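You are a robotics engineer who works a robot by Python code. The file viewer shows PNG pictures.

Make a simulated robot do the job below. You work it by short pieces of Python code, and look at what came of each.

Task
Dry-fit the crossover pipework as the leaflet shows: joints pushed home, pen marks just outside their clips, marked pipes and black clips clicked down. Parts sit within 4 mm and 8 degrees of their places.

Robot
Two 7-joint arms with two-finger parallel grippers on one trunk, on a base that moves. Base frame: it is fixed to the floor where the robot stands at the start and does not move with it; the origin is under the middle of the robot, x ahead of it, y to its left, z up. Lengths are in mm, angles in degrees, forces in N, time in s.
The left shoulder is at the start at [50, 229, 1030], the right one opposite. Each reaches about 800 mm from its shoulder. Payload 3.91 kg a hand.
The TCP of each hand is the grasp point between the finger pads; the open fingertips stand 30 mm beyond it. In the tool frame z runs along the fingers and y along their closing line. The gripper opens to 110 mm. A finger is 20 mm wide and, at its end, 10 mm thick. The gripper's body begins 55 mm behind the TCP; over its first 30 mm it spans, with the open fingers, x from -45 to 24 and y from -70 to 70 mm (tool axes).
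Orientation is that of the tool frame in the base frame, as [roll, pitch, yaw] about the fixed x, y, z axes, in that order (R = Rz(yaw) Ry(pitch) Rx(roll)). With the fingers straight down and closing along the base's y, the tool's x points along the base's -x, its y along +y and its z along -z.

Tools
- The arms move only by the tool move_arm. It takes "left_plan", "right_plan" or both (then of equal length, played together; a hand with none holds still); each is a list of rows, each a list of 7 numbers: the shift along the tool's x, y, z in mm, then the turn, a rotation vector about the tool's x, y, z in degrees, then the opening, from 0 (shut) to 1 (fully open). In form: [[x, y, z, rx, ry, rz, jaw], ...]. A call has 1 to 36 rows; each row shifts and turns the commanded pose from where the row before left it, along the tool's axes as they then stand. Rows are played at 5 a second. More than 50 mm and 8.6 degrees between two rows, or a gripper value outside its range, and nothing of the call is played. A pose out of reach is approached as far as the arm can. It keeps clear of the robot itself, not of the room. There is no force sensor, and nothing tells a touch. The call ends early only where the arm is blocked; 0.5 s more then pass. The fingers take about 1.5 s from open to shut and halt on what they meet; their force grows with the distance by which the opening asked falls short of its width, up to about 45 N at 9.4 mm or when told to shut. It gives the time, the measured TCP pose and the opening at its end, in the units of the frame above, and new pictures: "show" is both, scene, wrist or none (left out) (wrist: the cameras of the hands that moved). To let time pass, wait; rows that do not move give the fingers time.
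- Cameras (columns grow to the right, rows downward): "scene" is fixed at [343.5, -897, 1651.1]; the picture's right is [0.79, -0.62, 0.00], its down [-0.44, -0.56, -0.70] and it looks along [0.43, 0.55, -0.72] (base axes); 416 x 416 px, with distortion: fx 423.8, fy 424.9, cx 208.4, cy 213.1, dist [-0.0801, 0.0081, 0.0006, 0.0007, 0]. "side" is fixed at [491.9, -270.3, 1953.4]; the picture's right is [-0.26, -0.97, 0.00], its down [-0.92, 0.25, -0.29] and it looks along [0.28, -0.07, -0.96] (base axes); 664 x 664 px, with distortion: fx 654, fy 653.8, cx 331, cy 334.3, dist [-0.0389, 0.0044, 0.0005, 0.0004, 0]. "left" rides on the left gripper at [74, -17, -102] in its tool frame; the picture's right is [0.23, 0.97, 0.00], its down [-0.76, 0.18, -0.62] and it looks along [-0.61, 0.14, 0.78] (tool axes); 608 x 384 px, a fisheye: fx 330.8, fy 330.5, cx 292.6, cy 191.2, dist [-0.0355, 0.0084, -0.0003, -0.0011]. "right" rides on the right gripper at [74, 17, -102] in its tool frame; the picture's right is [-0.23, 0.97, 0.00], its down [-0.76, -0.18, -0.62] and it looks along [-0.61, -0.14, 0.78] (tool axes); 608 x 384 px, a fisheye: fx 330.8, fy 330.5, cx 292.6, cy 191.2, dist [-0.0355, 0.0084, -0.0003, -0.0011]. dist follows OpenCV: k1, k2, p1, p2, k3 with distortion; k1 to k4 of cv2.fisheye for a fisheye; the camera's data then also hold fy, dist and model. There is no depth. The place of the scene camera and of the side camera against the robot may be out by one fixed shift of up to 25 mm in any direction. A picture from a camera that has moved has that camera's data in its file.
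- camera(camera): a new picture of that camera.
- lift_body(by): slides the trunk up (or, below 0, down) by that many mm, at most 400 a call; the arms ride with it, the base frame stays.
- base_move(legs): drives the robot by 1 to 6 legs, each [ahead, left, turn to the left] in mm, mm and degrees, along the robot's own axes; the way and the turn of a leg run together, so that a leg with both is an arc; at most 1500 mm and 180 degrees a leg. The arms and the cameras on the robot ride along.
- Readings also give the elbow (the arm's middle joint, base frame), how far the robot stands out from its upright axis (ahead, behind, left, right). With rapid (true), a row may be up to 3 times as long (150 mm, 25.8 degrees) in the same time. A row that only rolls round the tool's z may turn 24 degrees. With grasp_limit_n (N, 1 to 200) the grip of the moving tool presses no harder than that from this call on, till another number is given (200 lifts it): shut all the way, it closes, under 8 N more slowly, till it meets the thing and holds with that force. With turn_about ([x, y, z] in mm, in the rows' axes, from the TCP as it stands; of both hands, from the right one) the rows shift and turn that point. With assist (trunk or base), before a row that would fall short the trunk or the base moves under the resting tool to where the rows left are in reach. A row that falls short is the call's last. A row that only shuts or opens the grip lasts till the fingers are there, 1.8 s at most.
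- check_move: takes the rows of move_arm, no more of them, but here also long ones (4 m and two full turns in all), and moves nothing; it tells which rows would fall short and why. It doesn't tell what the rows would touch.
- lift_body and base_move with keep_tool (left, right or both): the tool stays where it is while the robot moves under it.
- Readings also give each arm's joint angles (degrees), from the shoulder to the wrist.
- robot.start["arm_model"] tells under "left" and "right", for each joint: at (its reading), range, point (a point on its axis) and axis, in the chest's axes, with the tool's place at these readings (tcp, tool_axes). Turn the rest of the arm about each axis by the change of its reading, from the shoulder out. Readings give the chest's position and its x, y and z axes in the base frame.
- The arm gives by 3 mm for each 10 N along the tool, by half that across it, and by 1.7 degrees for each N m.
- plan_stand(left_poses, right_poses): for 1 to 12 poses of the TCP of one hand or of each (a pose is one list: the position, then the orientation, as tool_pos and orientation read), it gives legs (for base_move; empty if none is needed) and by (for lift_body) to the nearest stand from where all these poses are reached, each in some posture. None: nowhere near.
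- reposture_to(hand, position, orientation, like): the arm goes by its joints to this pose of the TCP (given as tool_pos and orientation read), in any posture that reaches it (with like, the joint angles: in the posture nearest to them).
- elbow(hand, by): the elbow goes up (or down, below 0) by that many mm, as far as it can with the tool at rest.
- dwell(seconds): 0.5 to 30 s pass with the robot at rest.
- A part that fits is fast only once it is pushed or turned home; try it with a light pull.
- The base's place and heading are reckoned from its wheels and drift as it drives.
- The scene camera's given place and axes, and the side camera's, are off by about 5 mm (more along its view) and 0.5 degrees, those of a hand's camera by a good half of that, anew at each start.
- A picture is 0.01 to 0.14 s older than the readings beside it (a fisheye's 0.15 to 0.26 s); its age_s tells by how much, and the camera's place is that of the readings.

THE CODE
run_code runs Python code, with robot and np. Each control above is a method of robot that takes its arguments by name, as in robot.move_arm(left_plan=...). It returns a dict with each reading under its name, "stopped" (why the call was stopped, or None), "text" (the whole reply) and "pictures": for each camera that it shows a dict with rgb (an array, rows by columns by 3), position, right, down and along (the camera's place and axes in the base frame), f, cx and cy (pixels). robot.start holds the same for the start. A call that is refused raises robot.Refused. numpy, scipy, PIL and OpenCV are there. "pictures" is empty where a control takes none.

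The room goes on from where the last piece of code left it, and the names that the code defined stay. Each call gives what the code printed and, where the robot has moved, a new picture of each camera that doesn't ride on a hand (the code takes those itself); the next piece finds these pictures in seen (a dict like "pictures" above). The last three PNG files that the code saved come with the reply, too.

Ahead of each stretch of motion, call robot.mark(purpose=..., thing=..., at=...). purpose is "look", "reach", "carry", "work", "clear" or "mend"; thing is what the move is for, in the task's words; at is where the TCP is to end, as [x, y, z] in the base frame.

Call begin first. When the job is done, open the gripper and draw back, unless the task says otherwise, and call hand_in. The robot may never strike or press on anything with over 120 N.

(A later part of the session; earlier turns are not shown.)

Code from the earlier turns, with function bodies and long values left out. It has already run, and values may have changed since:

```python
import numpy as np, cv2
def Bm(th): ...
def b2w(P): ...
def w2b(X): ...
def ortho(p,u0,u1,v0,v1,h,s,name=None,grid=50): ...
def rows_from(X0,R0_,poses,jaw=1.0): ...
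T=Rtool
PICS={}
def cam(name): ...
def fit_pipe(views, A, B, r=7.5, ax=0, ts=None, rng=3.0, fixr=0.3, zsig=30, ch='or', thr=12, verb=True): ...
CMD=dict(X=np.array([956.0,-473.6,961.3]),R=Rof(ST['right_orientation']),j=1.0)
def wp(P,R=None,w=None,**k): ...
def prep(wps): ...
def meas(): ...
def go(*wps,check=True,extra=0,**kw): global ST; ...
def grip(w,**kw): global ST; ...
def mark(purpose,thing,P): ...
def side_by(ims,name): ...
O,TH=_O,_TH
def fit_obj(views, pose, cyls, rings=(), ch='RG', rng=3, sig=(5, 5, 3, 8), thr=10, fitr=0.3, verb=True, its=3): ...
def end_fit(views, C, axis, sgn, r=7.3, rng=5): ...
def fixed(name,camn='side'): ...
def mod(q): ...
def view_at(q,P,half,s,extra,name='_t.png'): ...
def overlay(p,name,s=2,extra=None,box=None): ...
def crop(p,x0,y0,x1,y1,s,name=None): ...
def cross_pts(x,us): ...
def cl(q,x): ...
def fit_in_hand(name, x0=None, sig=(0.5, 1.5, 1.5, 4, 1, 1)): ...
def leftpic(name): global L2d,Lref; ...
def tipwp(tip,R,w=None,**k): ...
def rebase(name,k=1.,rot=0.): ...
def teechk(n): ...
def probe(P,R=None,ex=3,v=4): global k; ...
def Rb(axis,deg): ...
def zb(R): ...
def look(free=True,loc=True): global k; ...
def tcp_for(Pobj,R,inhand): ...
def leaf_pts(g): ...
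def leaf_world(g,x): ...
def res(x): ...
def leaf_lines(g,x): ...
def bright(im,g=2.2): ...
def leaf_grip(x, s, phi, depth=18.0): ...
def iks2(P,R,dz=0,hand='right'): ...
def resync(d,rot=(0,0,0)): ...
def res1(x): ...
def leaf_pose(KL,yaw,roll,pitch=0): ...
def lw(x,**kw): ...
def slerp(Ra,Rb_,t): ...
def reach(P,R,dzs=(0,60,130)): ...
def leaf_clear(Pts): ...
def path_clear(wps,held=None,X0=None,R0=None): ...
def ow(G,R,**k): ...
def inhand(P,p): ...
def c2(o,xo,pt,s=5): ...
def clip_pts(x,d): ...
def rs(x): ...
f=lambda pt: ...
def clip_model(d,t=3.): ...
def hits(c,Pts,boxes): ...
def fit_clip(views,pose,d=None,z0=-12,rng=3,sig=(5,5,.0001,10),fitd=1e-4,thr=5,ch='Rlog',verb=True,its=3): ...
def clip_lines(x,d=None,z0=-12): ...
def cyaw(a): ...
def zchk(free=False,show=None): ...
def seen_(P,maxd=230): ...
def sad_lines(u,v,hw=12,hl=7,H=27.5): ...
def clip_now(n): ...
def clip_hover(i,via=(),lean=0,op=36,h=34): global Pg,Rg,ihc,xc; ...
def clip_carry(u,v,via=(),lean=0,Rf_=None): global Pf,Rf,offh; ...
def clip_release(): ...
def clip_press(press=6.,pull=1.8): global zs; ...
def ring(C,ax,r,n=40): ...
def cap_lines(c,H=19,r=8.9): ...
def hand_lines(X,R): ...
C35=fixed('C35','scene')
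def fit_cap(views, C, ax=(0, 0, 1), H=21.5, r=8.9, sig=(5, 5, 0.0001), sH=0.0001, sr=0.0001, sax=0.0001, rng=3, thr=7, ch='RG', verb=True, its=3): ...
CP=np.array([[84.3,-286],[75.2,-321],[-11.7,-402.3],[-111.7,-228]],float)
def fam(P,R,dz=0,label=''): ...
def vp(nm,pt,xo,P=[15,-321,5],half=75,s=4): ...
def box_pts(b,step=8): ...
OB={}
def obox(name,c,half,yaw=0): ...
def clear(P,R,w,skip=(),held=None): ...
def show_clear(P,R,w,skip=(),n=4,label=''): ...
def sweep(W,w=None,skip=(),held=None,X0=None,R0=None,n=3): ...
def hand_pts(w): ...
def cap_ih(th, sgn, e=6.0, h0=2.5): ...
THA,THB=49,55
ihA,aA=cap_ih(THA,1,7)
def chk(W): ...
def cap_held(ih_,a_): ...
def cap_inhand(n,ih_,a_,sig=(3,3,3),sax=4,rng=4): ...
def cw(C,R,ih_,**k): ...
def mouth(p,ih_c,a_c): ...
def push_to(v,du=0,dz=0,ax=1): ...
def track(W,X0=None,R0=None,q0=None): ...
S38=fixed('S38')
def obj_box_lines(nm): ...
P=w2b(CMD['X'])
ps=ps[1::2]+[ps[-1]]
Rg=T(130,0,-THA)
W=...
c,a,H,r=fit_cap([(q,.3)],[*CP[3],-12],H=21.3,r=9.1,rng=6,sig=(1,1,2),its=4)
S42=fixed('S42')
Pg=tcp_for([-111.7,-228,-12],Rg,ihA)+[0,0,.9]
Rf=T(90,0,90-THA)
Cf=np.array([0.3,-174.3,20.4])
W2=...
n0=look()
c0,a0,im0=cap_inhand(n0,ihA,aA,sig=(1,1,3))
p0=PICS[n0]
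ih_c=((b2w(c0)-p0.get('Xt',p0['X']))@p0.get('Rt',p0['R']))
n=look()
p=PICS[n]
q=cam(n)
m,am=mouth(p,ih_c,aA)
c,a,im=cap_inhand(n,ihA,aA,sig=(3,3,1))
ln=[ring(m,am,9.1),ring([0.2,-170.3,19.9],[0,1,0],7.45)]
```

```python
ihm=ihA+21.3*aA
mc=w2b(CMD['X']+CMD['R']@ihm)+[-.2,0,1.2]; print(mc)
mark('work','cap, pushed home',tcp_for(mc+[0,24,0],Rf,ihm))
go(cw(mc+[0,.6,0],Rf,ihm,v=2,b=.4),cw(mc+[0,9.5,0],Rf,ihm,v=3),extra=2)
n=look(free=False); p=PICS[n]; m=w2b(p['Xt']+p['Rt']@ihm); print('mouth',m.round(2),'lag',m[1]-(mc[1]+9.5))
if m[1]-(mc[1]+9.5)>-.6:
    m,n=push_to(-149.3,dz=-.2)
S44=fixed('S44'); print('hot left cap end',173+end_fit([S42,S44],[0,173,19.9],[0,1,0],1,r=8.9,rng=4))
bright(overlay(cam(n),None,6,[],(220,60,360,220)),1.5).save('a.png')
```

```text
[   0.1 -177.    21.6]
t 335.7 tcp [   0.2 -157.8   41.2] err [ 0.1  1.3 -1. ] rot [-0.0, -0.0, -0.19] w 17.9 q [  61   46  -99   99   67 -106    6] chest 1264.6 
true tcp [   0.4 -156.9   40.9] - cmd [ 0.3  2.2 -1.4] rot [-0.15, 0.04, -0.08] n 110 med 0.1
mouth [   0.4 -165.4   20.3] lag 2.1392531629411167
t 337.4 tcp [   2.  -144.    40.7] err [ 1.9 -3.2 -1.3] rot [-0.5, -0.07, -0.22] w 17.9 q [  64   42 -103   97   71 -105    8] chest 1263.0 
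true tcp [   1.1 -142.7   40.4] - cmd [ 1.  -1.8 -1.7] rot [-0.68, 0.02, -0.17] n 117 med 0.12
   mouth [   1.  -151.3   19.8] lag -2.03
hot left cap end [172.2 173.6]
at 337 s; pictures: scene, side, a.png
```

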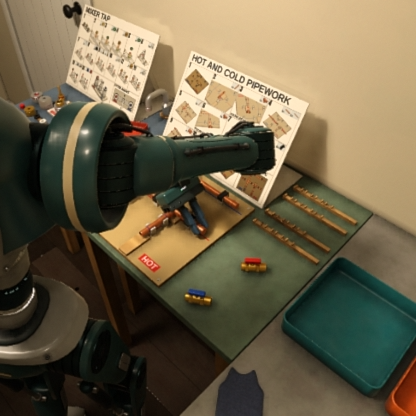

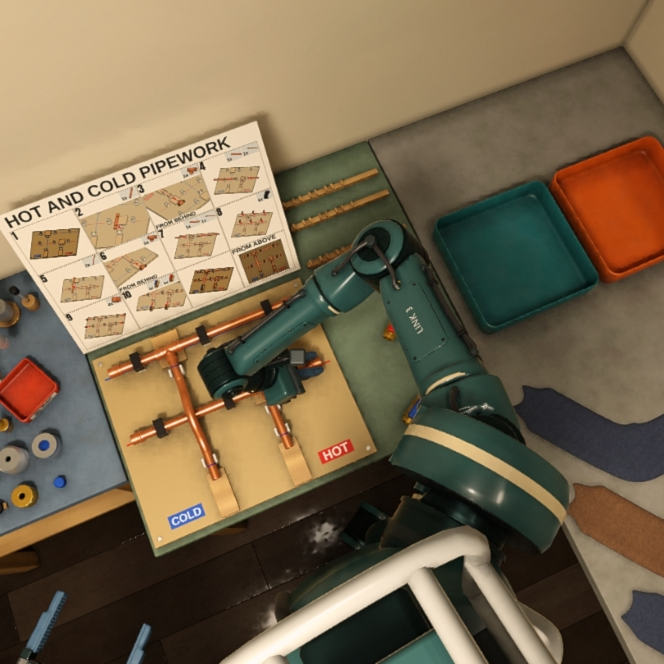

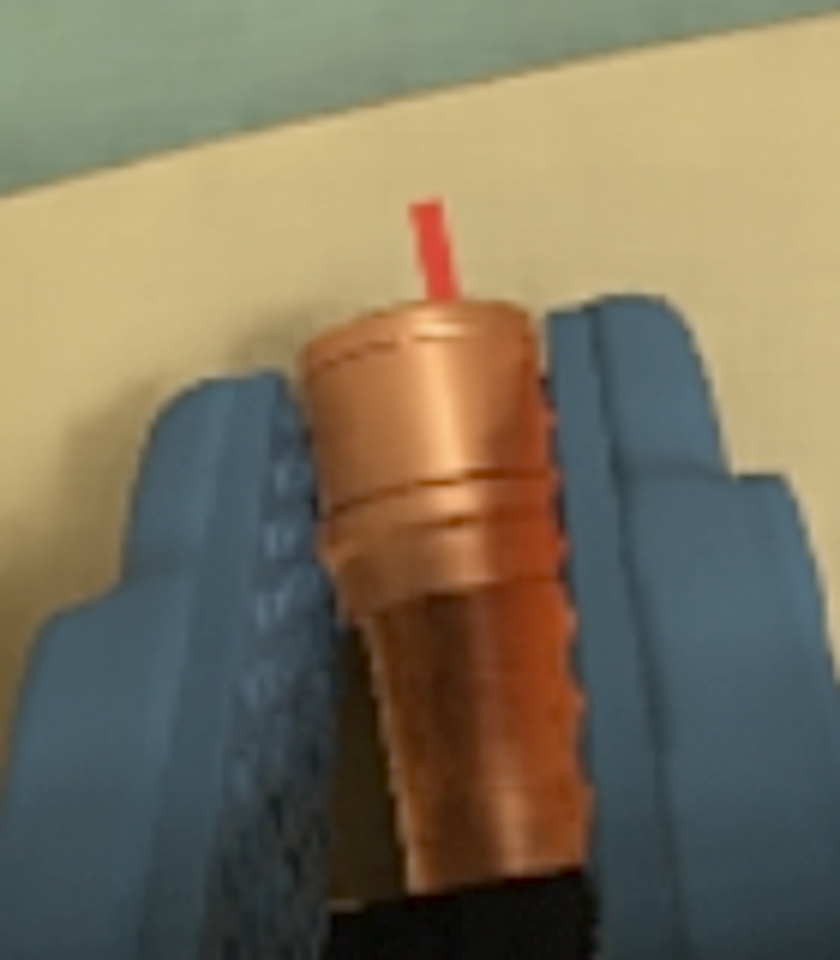

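```python
M_=mc+[.2,0,-.3]; M_[1]=-152.8
go(cw(M_,Rf,ihm,v=4)); mark('clear','cap',w2b(CMD['X'])+[0,0,40]); grip(27)
OB.pop('cap3')
names=[nm for nm in PICS if nm[0]=='R' and nm[1:].isdigit() and 'X' in PICS[nm] and int(nm[1:])>=70]
print(seen_([15,-321,0],230)); print(seen_([-138,-290,0],240))
ims=[bright(view_at(cam(nm),[20,-328,5],70,4,[]),1.3) for nm in ('R105','R109')]
side_by(ims,'a.png')
ims=[bright(crop(PICS[nm],300,0,608,260,3),1.3) for nm in [x[0] for x in seen_([15,-321,0],175)][-1:]+[x[0] for x in seen_([-138,-290,0],240)][-1:]]
if ims: side_by(ims,'b.png')
```

```text
t 338.2 tcp [   2.3 -144.5   40.7] err [ 2.  -0.1 -1.2] rot [-0.2, -0.07, -0.22] w 17.9 q [  64   43 -103   97   71 -104    7] chest 1262.2 
t 338.9 tcp [   2.5 -143.6   40.8] err [ 2.2  0.8 -1.1] rot [-0.0, 0.15, -0.12] w 27.6 q [  64   43 -103   97   71 -104    7] chest 1262.2 
[('R87', 191, [-53.0, -236.0, 158.0]), ('R96', 192, [-72.0, -252.0, 157.0]), ('R101', 189, [-89.0, -292.0, 155.0]), ('R105', 211, [-72.0, -434.0, 155.0]), ('R109', 217, [93.0, -452.0, 154.0]), ('R118', 165, [-69.0, -371.0, 133.0]), ('R123', 117, [-56.0, -249.0, 59.0]), ('R124', 105, [-56.0, -250.0, 31.0]), ('R128', 172, [35.0, -269.0, 163.0]), ('R129', 144, [35.0, -271.0, 134.0])]
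[('R133', 135, [-32.0, -350.0, 58.0]), ('R134', 125, [-32.0, -350.0, 29.0])]
at 339 s; pictures: scene, side, a.png, b.png
```

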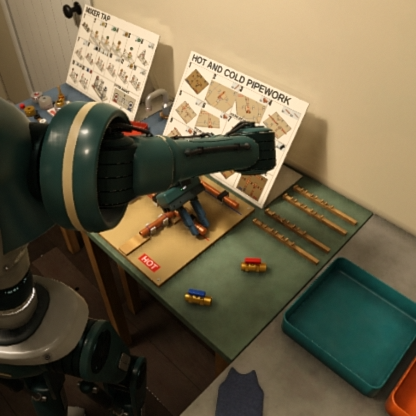

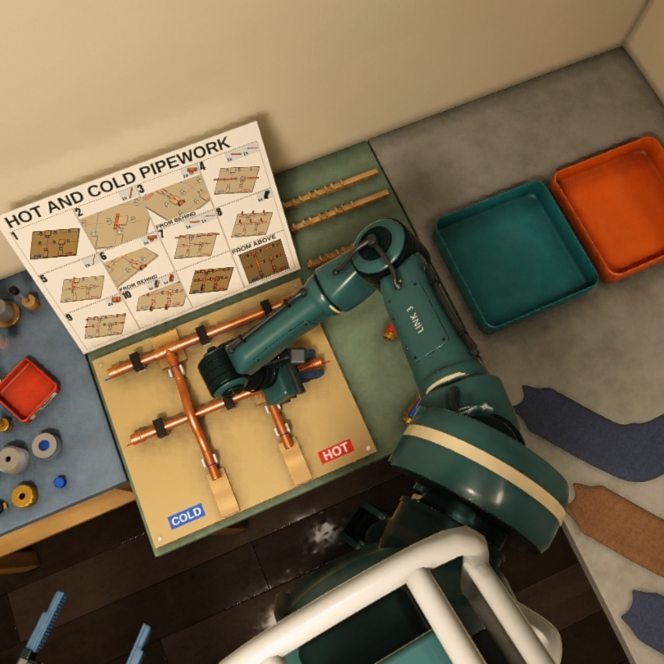

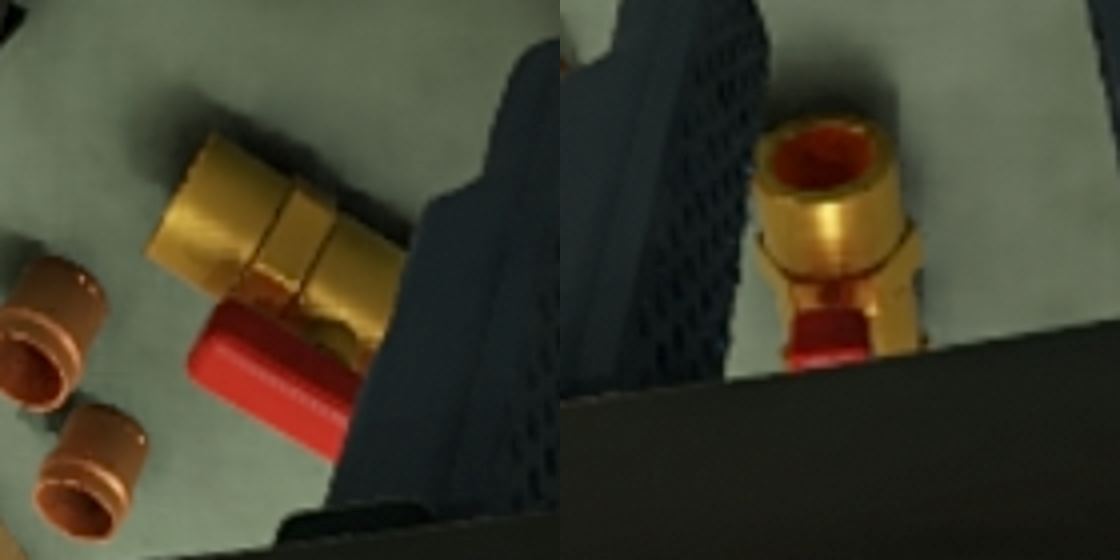

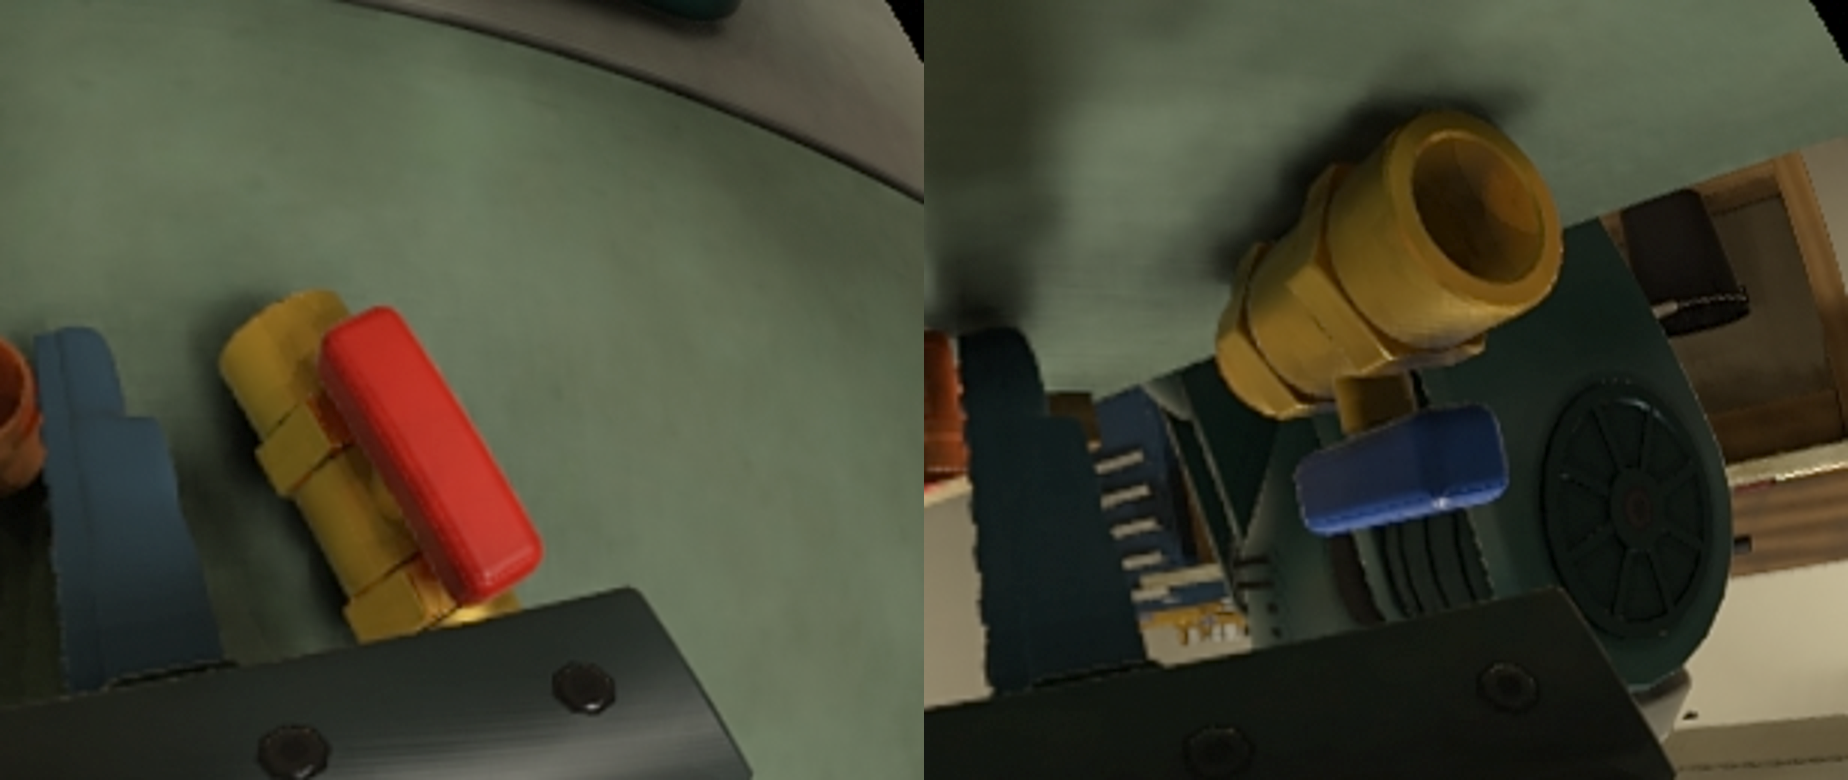

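```python
VD=dict(rs=11.,xs=16.,x1=23.,x2=42.,x3=49.,L=60.,re=10.,Rh=13.3,l0=13.,l1=51.,lw=5.,lz=29.)
def valve_lines(pose,D=None):
    # pose: mouth centre (u,v,z), yaw of the direction in which the mouth faces
    D=D or VD; Ro=Bm(np.radians(pose[3])); ls=[ring([0,0,0],[1,0,0],D['rs']),ring([0,0,0],[1,0,0],7.8),ring([-D['L'],0,0],[1,0,0],D['re'])]
    an=np.radians(np.arange(7)*60)
    for x in ('xs','x1','x2','x3'): ls.append(np.c_[np.full(7,-D[x]),D['Rh']*np.cos(an),D['Rh']*np.sin(an)])
    ls.append(np.array([[-D['l0'],-D['lw'],D['lz']],[-D['l0'],D['lw'],D['lz']],[-D['l1'],D['lw'],D['lz']],[-D['l1'],-D['lw'],D['lz']],[-D['l0'],-D['lw'],D['lz']]]))
    return [l@Ro.T+pose[:3] for l in ls]
VR=np.array([34.5,-346.5,-.5,-52]); VB=np.array([-122,-316,-.5,-57])
def vshow(pose,nms,name,half=70,s=4.3):
    c=np.array(pose[:3])-30*Bm(np.radians(pose[3]))[:,0]+[0,0,8]; side_by([bright(view_at(cam(nm) if isinstance(nm,str) else nm,c,half,s,valve_lines(pose)),1.3) for nm in nms],name)
vshow(VR,('R87','R101','R105'),'a.png'); vshow(VR,('R129','R124'),'b.png',110,4); vshow(VB,('R133','R134'),'c.png',110,4)
```

```text
at 339 s; pictures: a.png, b.png, c.png
```

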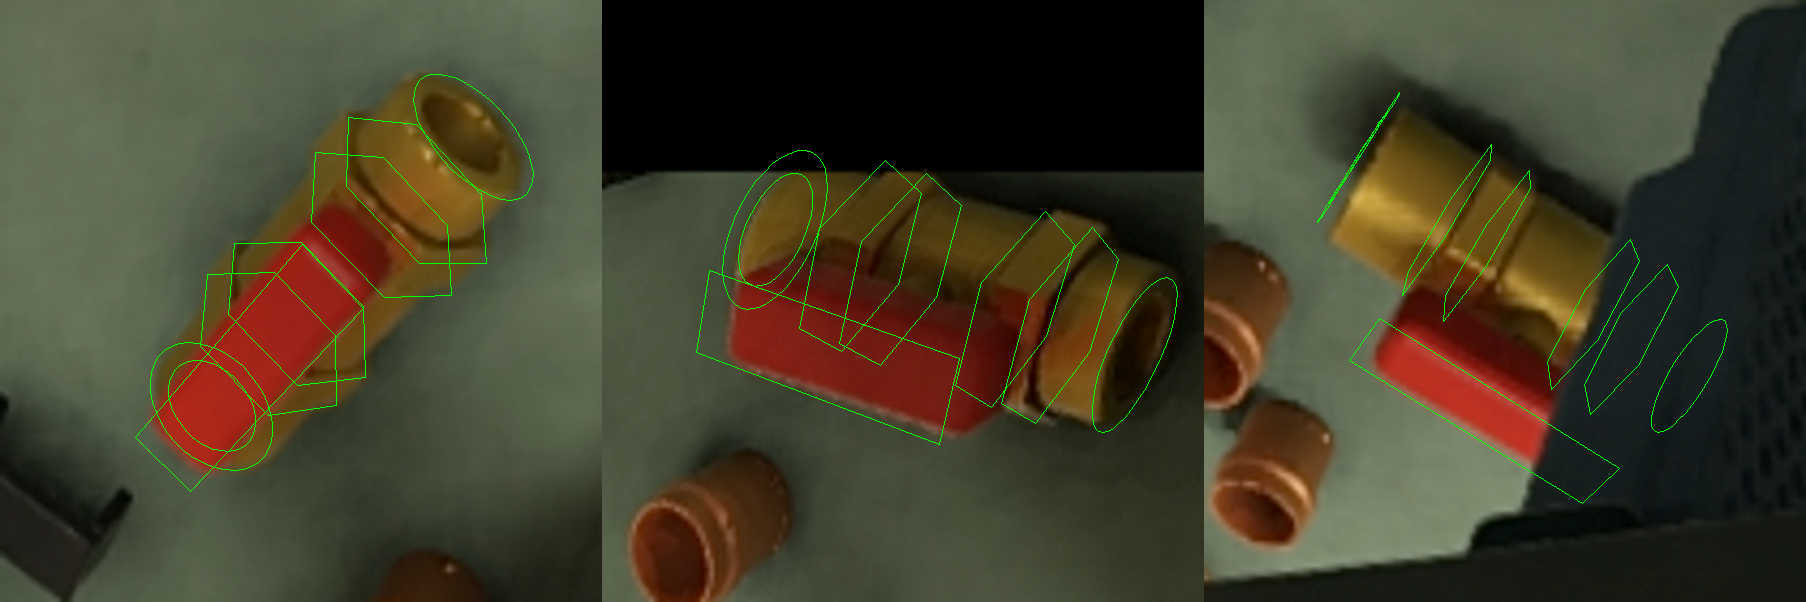

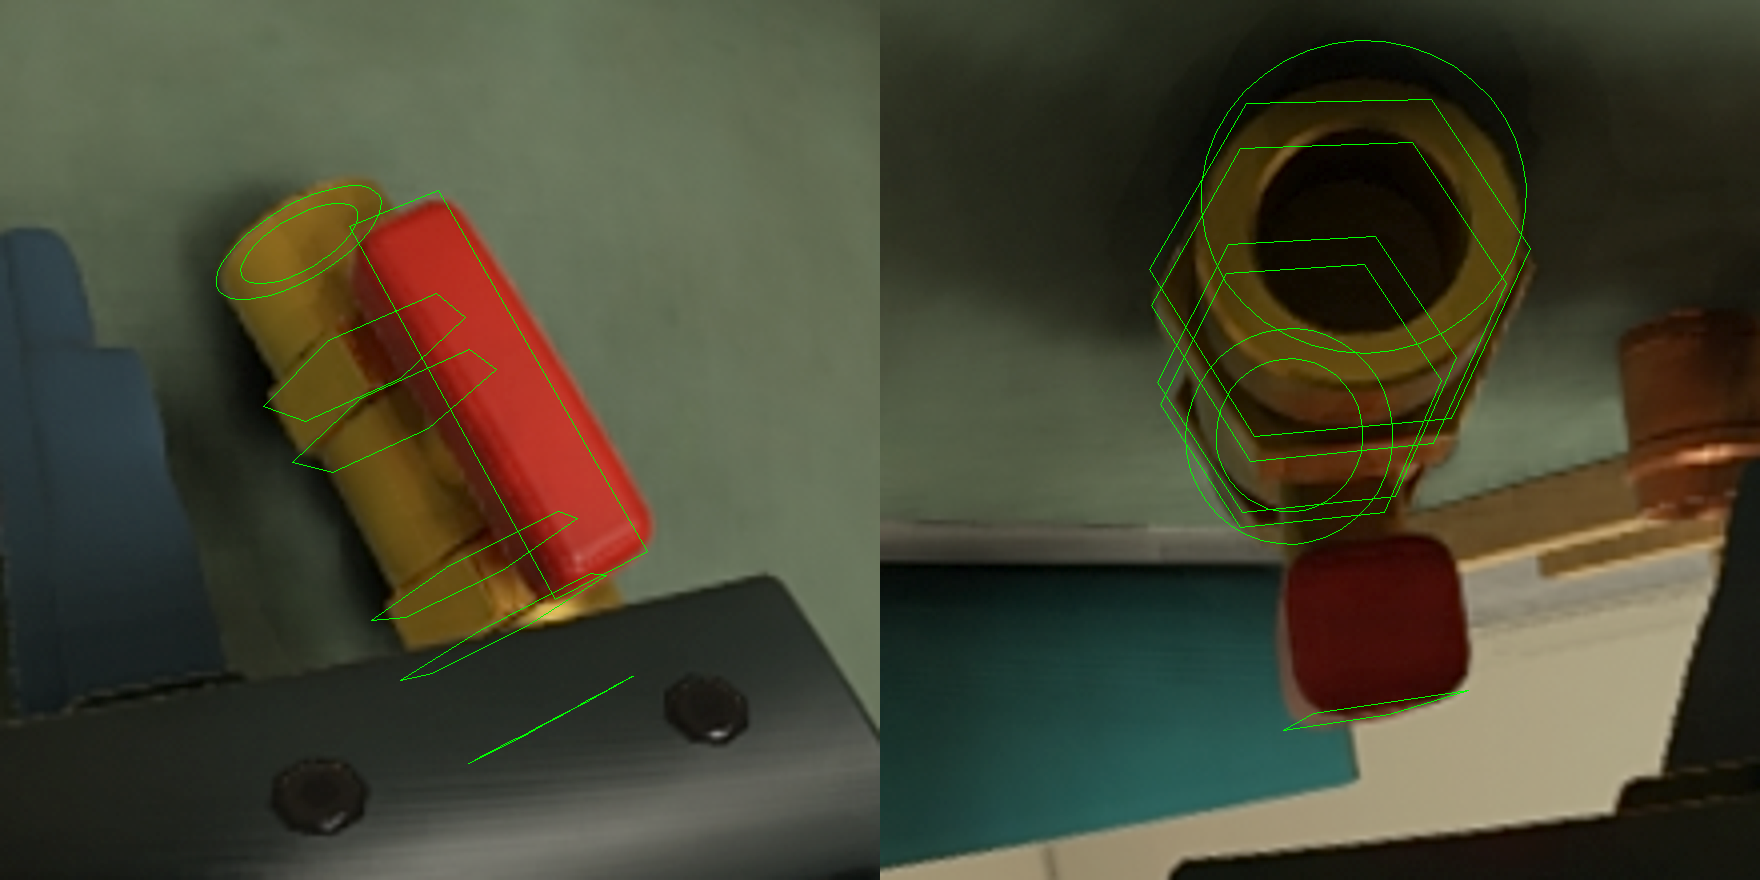

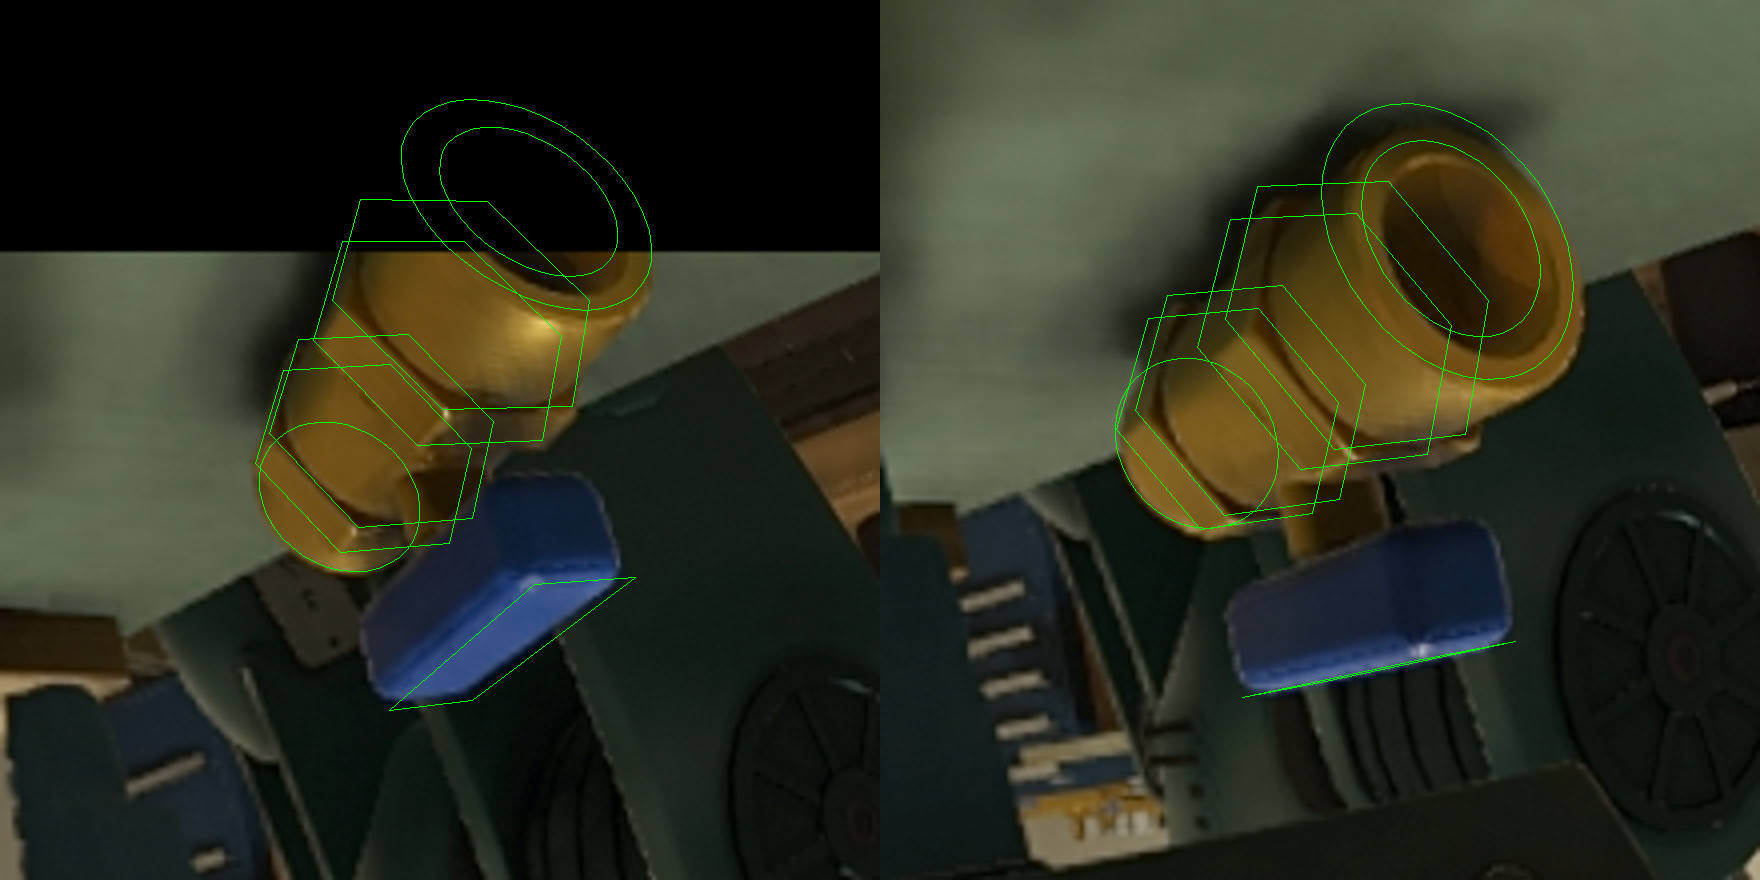

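```python
VD.update(xs=15.3,x1=22.4,x2=42.2,x3=49.,L=58.5,l0=14.,l1=50.5,lz=28.3,rs=10.8)
VR=np.array([33.6,-344.5,-.3,-53]); VB=np.array([-123,-316,-.3,-57.5])
S45=fixed('S45')
print('branch ends',-115+end_fit([S42,S45],[-115,-64.7,19.9],[1,0,0],-1,rng=4),-115+end_fit([S42,S45],[-115,64.7,19.9],[1,0,0],-1,rng=4))
fit_pipe([(S42,.3),(C35,.5)],[-114,-64.7,19.9],[-98,-64.7,19.9],ax=0,ch='RG',zsig=1e-4,ts=np.linspace(0,1,10)); fit_pipe([(S42,.3)],[-114,64.7,19.9],[-98,64.7,19.9],ax=0,ch='RG',zsig=1e-4,ts=np.linspace(0,1,10))
def valve_ih(th,xg=20.):
    t=np.radians(th); a=np.array([np.cos(t),0,-np.sin(t)]); zg=30-(11.6-2.6-10*np.sin(t))/np.cos(t); return np.array([0,0,zg])+xg*a,a
for th in (8,15,22):
    ihV,aV=valve_ih(th); print(th,ihV)
    for V in (VR,VB): R=T(V[3]+180,0,-th); P=tcp_for(V[:3],R,ihV); fam(P+[0,0,45],R); fam(P,R)
    for v in (-64.7,64.7): R=T(180,0,-th); P=tcp_for([-121,v,19.9],R,ihV); fam(P+[0,0,25],R)
vshow(VR,('R87','R101','R105'),'a.png')
```

```text
branch ends [-115.  -115.1] [-114.2 -114.5]
[-114.    -64.97   19.9 ] [-98.   -65.24  19.9 ] r 6.67 n [20, 19] med 0.46
[-114.     65.52   19.9 ] [-98.    64.75  19.9 ] r 6.74 n [20] med 0.13
8 [19.8  0.  19.5]
 [  23. -331.   67.] [(48, [39, 100, -83, 113, 90, -45, -82]), (53, [39, 100, -83, 113, -90, 45, 98])]
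 [  23. -331.   22.] [(44, [18, 95, -68, 107, 89, -39, -81]), (51, [18, 95, -68, 107, -91, 39, 99])]
 [-132. -302.   67.] [None, None]
 [-132. -302.   22.] [(30, [28, 97, -97, 133, 38, -34, -28]), (25, [28, 97, -97, 133, -142, 34, 152])]
 [-138.  -65.   67.] [(17, [43, 51, -79, 129, 59, -84, -69]), (17, [43, 51, -79, 129, -121, 84, 111])]
 [-138.   65.   67.] [(21, [50, 27, -78, 108, 62, -90, -69]), (21, [50, 27, -78, 108, -118, 90, 111])]
15 [19.3  0.  18.2]
 [  25. -333.   67.] [(46, [46, 100, -89, 108, 104, -47, -96]), (52, [46, 100, -89, 108, -76, 47, 84])]
 [  25. -333.   22.] [(39, [33, 94, -83, 102, 105, -40, -97]), (46, [33, 94, -83, 102, -75, 40, 83])]
 [-130. -304.   67.] [(47, [43, 109, -106, 136, 65, -31, -57]), (43, [43, 109, -106, 136, -115, 31, 123])]
 [-130. -304.   22.] [(33, [43, 100, -111, 129, 56, -26, -48]), (29, [43, 100, -111, 129, -124, 26, 132])]
 [-135.  -65.   67.] [(17, [48, 53, -82, 125, 69, -79, -74]), (17, [48, 53, -82, 125, -111, 79, 106])]
 [-135.   65.   67.] [(21, [54, 29, -81, 104, 72, -84, -73]), (21, [54, 29, -81, 104, -108, 84, 107])]
22 [18.5  0.  16.8]
 [  27. -336.   67.] [(44, [53, 99, -96, 102, 116, -50, -108]), (52, [53, 99, -96, 102, -64, 50, 72])]
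 [  27. -336.   22.] [(38, [53, 93, -102, 96, 118, -44, -111]), (43, [53, 93, -102, 96, -62, 44, 69])]
 [-129. -307.   67.] [(55, [48, 110, -110, 132, 87, -28, -80]), (57, [48, 110, -110, 132, -93, 28, 100])]
 [-129. -307.   22.] [(35, [51, 102, -119, 125, 82, -23, -76]), (33, [51, 102, -119, 125, -98, 23, 104])]
 [-132.  -65.   67.] [(18, [46, 54, -79, 121, 77, -78, -81]), (18, [46, 54, -79, 121, -103, 78, 99])]
 [-132.   65.   67.] [(21, [53, 30, -79, 100, 79, -83, -78]), (21, [53, 30, -79, 100, -101, 83, 102])]
at 339 s; pictures: a.png
```

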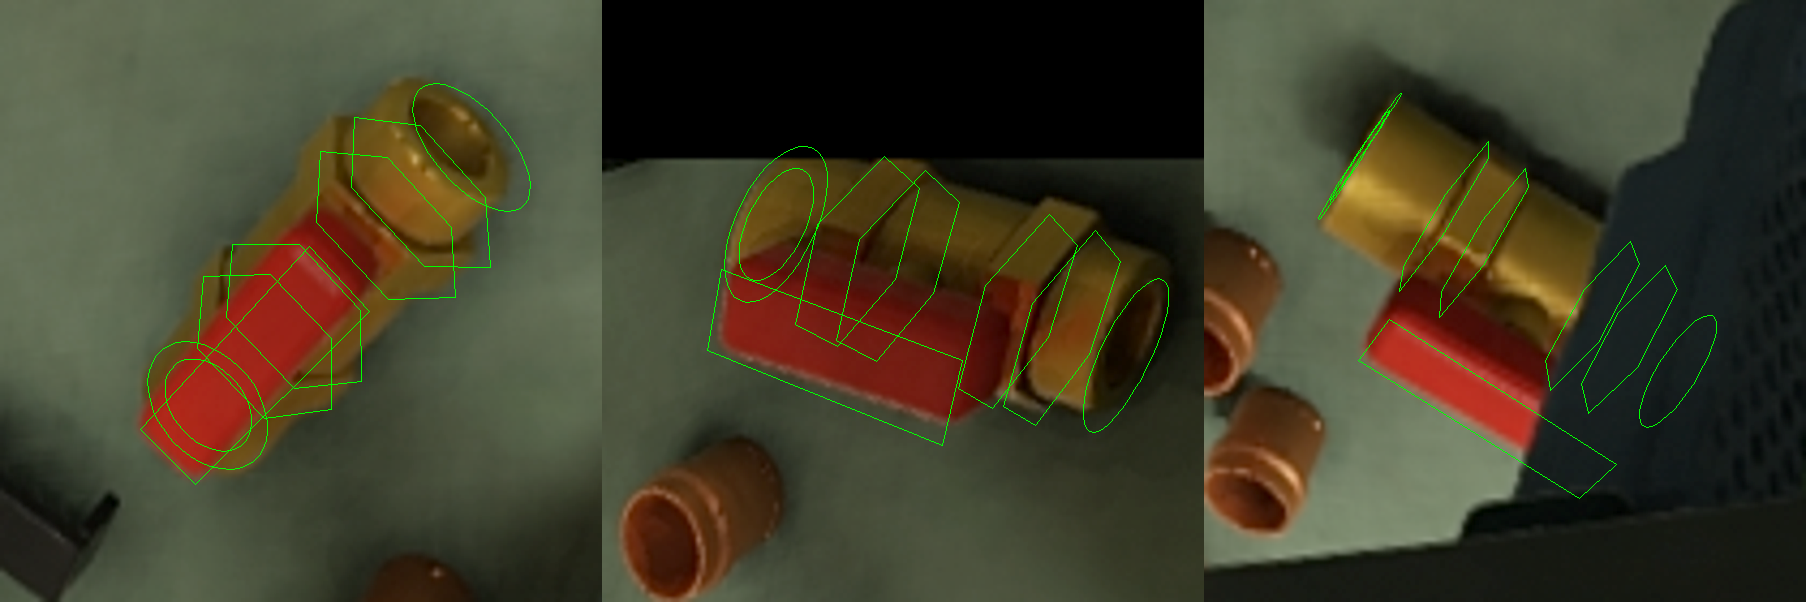

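```python
VC=[([-2,0,0],[-13,0,0],10.8),([-25,0,0],[-40,0,0],10.7),([-51,0,0],[-57,0,0],9.8)]; VRI=[([0,0,0],[1,0,0],10.5),([-58.5,0,0],[-1,0,0],9.4)]
VR=np.array([32.6,-344.5,-.3,-50.5])
for nm in ('R87','R101','R105','R129'): fit_obj([(cam(nm),.3)],VR,VC,VRI,ch='pur',rng=4,sig=(5,5,1e-4,8),thr=14)
VR=fit_obj([(cam(nm),.3) for nm in ('R87','R101','R105','R129','R109')],VR,VC,VRI,ch='pur',rng=4,sig=(5,5,2,8),thr=14)
fit_obj([(S45,.3),(C35,.5)],VR,VC,VRI,ch='pur',rng=2,sig=(5,5,1e-4,8),thr=8)
VB=fit_obj([(S38,.3),(C35,.5)],[-123.3,-316,VR[2],-57.5],VC,VRI,ch='pur',rng=2,sig=(5,5,1e-4,8),thr=8)
vshow(VR,('R87','R101','R105'),'a.png'); vshow(VB,('R133','R134'),'c.png',110,4)
```

```text
[  34.77 -345.34   -0.3   -49.74    0.33] n [52] med 0.45
[  33.85 -344.57   -0.3   -50.42    0.89] n [29] med 0.75
[  35.18 -343.86   -0.3   -46.96   -0.28] n [26] med 0.57
[  32.93 -344.22   -0.3   -50.74    0.  ] n [16] med 0.27
[  34.44 -344.8     0.17  -49.26    0.11] n [51, 29, 26, 17, 26] med 1.81
[  34.02 -346.33    0.17  -50.74    0.8 ] n [25, 59] med 0.56
[-124.16 -316.2     0.17  -58.99    1.23] n [54, 50] med 1.04
at 339 s; pictures: a.png, c.png
```

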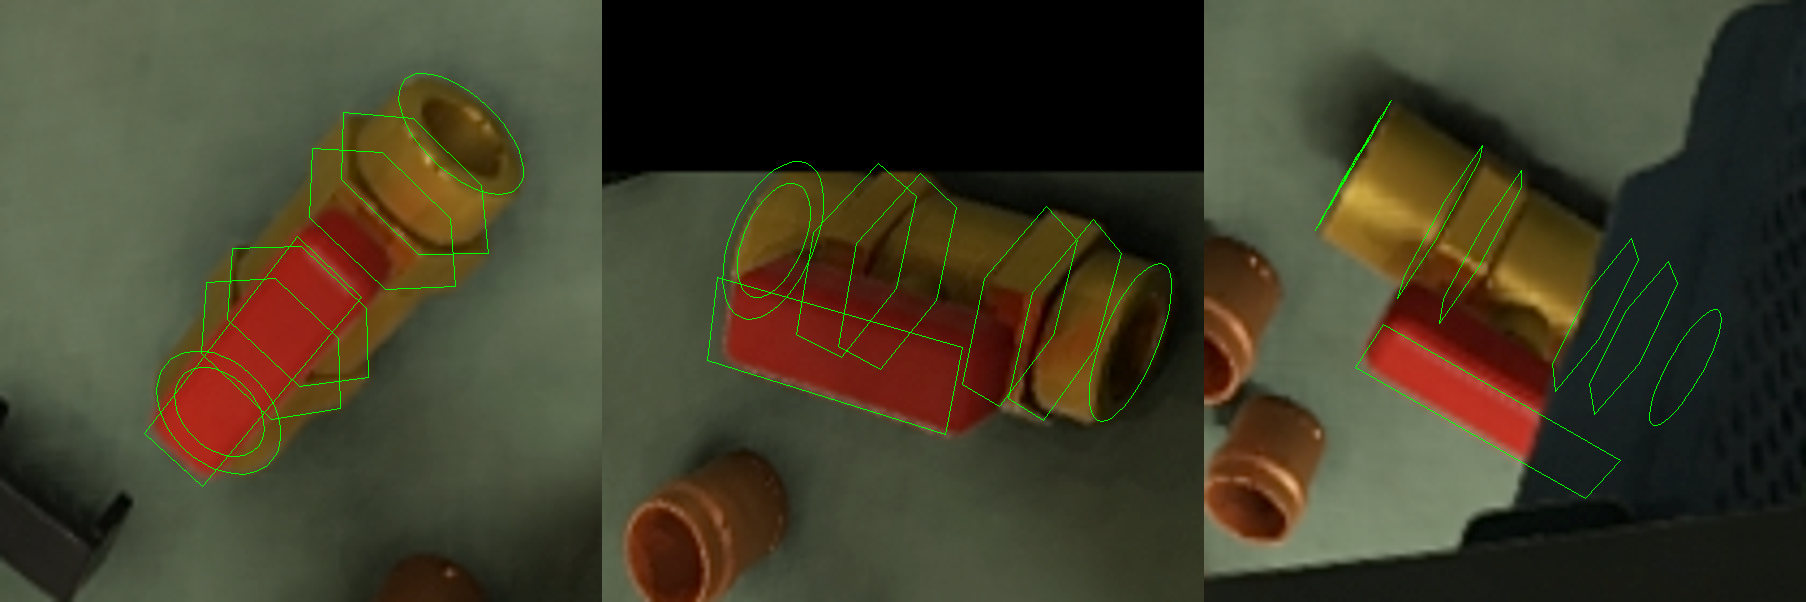

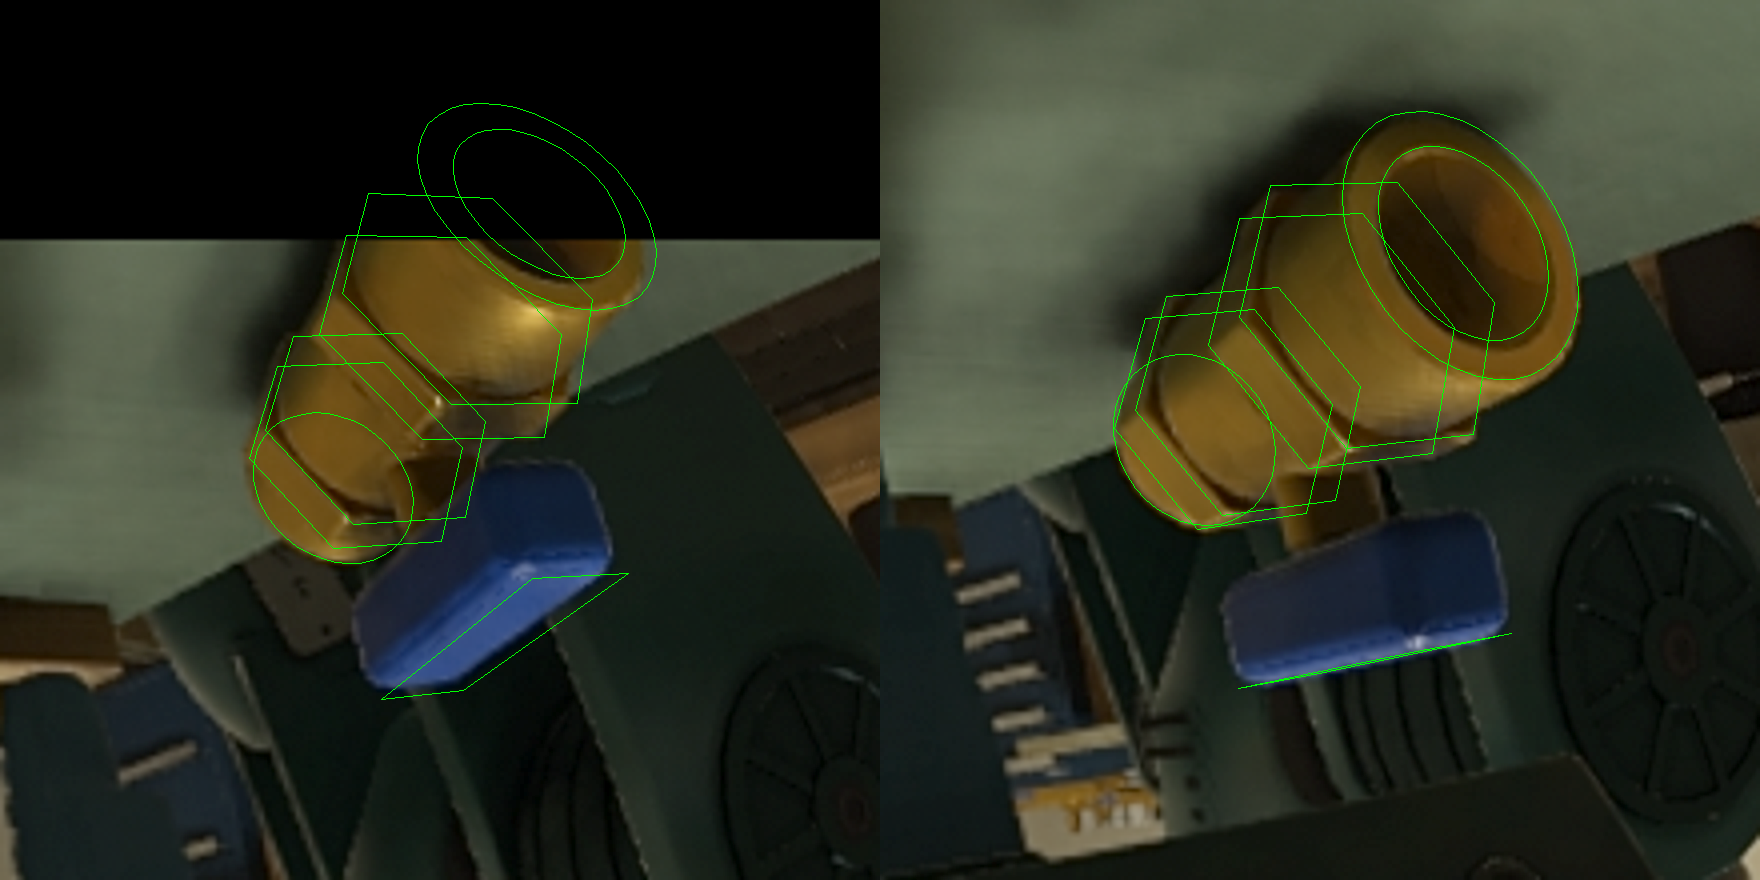

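```python
VR=np.array([34.2,-345,0,-50.]); thV=12; ihV,aV=valve_ih(thV,20.5)
P=w2b(CMD['X']); Rg=T(VR[3]+180,0,-thV); Pg=tcp_for(VR[:3],Rg,ihV)
W=[wp(P+[0,-3,42],None,v=25,b=18),wp([15,-270,100],T(120,0,2),36,b=35),wp(Pg+[0,0,44],Rg,37,v=30)]
sweep(W,skip=('hot',),n=4)
mark('reach','red valve',Pg)
go(*W,extra=3)
n=look(); q=cam(n); p=PICS[n]
if 'Xt' not in p: p['Xt'],p['Rt']=p['X'],p['R']
V=fit_obj([(q,.3)],VR,VC,VRI,ch='pur',rng=5,sig=(5,5,1e-4,3),thr=14)
bright(overlay(q,None,4,valve_lines(V),(170,0,420,240)),1.4).save('a.png')
```

```text
rows 12 [(12.3, 11, ('fing', 'redl')), (13.8, 0, ('fing', 'clip0_-122')), (21.2, 0, ('fing', 'board')), (23.6, 11, ('fing', 'redv'))]
t 342.0 tcp [  24.8 -333.    65.6] err [ 0.7 -0.1 -0.8] rot [0.28, -0.02, 0.07] w 36.3 q [  68  100 -108  109   95  -51  -93] chest 1264.2 
true tcp [  24.2 -333.6   66.6] - cmd [ 0.1 -0.6  0.2] rot [0.09, -0.06, 0.11] n 50 med 0.07
[  33.01 -344.48   -0.    -50.44    0.19] n [50] med 0.91
at 342 s; pictures: scene, side, a.png
```

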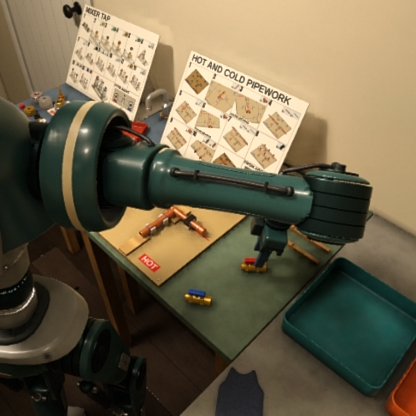

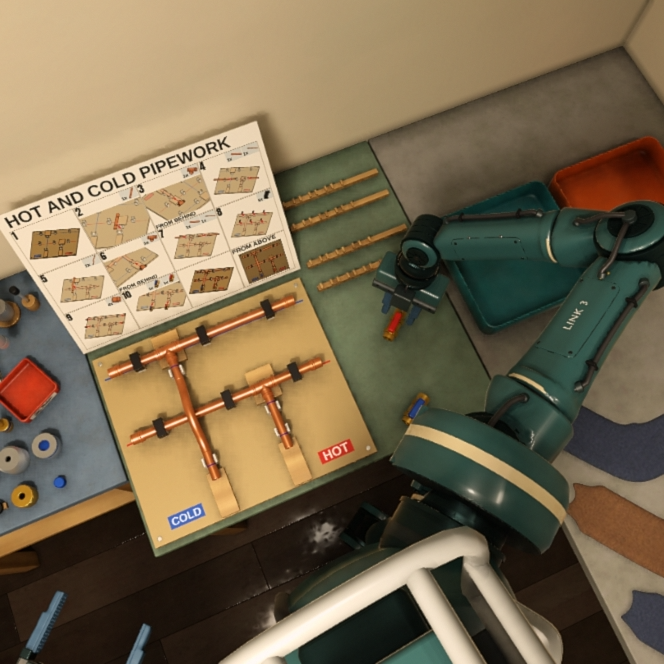

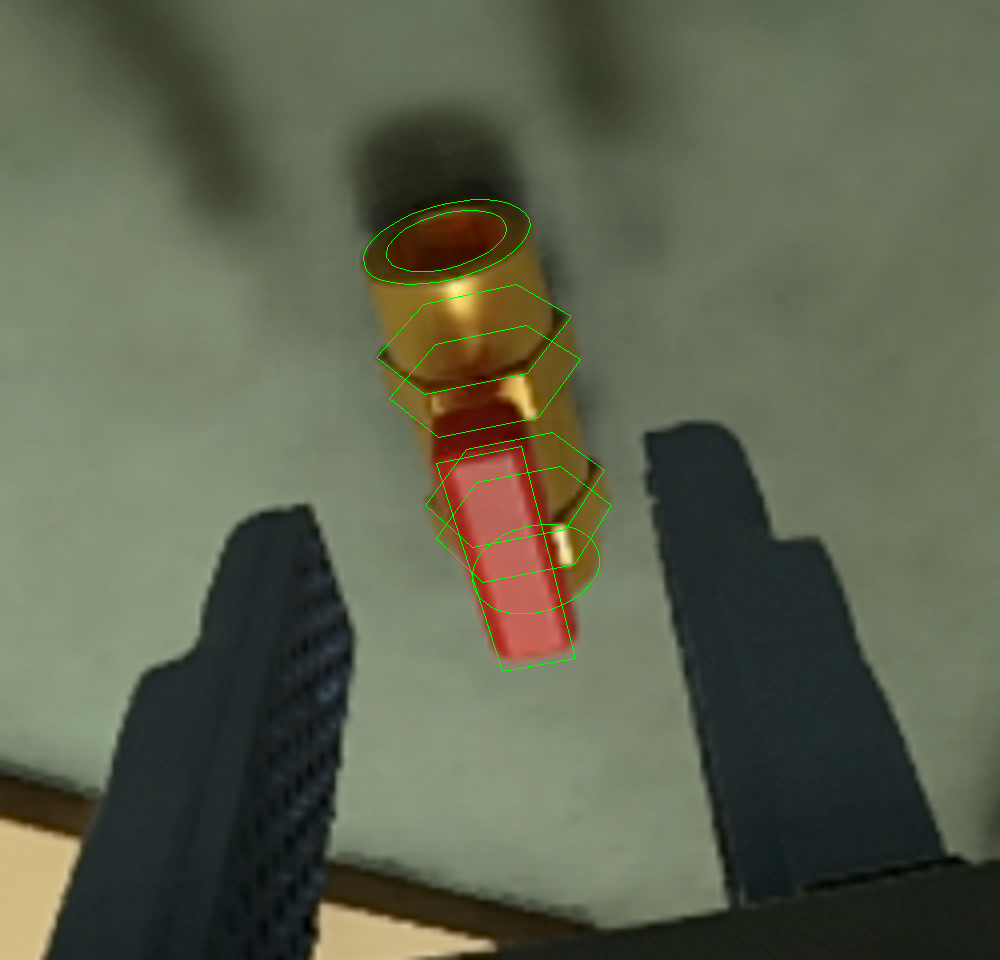

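```python
def valve_held(ih_,a_): 
    up=np.cross(a_,[0,1,0]); up*=np.sign(-up[2]); return np.concatenate([ring(ih_-a_*h,a_,12.5,12) for h in (0,20,45,58)])
Rg=T(V[3]+180,0,-thV); Pg=tcp_for(V[:3],Rg,ihV)+[0,.3,0]
Rf=T(180,0,-thV); Mf=np.array([-121,-64.9,19.9])
W=[wp(Pg+[0,0,42],Rg,v=25,b=18),wp([-60,-215,80],T(155,0,-thV),b=50),cw(Mf+[0,0,30],Rf,ihV,b=16),cw(Mf+[0,0,4],Rf,ihV,v=20)]
sweep(W,w=27,skip=('redv','redl','table'),held=valve_held(ihV,aV),X0=Pg,R0=Rg,n=4)
go(wp(Pg,Rg,35,v=14),extra=1); grip(0)
def valve_inhand(n,sig=(2,2,1.0,4)):
    p=PICS[n]; q=cam(n); Xt=p.get('Xt',p['X']); Rt=p.get('Rt',p['R']); m=w2b(Xt+Rt@ihV); a=Bm(TH).T@Rt@aV
    V=fit_obj([(q,.3)],[*m,np.degrees(np.arctan2(a[1],a[0]))],VC,VRI[:1],ch='pur',rng=4,sig=sig,thr=12)
    print('   in hand',((b2w(V[:3])-Xt)@Rt).round(2),'plan',ihV.round(2),'yaw off',round(V[3]-np.degrees(np.arctan2(a[1],a[0])),2))
    return V,bright(overlay(q,None,4,valve_lines(V),(180,0,400,230)),1.4)
n0=look(); V0,im0=valve_inhand(n0)
mark('carry','red valve',tcp_for(Mf+[20,0,0],Rf,ihV))
go(*W,extra=3)
n=look(); p=PICS[n]; q=cam(n); ih_c=(b2w(V0[:3])-PICS[n0].get('Xt',PICS[n0]['X']))@PICS[n0].get('Rt',PICS[n0]['R'])
m=w2b(p['Xt']+p['Rt']@ih_c); print('mouth',m.round(2))
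ln=valve_lines(np.r_[m,0])+[ring([-115,-64.9,19.9],[1,0,0],7.45)]
side_by([im0,bright(overlay(q,None,4,ln,(180,0,400,230)),1.4)],'a.png')
L46=leftpic('L46'); view_at(L46,[-135,-65,25],36,11,ln).save('b.png')
```

```text
rows 12 [(1.5, 11, ('held', 'padh')), (4.9, 11, ('fing', 'padh')), (5.0, 10, ('held', 'hb')), (18.0, 9, ('fing', 'hb'))]
t 343.2 tcp [  23.  -330.3   21.2] err [ 0.   1.7 -1.2] rot [0.29, 0.12, 0.33] w 36.3 q [  64   94 -112  104   95  -42  -92] chest 1264.2 
t 343.9 tcp [  22.9 -330.5   21.2] err [-0.1  1.5 -1.2] rot [0.29, 0.12, 0.33] w 25.7 q [  64   94 -112  104   95  -42  -92] chest 1264.2 
true tcp [  22.6 -332.1   22.2] - cmd [-0.4 -0.  -0.2] rot [0.15, 0.0, 0.19] n 38 med 0.05
[  32.49 -344.86   -0.23  -51.63    0.13] n [20] med 1.01
   in hand [20.5  0.6 18.5] plan [20.1  0.  18.7] yaw off -1.38
t 347.0 tcp [-135.6  -63.5   46. ] err [ 1.1  1.4 -0.3] rot [-0.1, 0.0, -0.17] w 25.7 q [  68   50 -109  124   68  -65  -66] chest 1261.3 
true tcp [-134.6  -63.4   45.7] - cmd [ 2.1  1.5 -0.6] rot [-0.14, 0.32, 0.02] n 124 med 0.11
mouth [-118.5  -64.    23.2]
reg [0.6, -0.04, 0.28, -0.0, -0.08, 0.03] 121 0.282
at 347 s; pictures: scene, side, a.png, b.png
```

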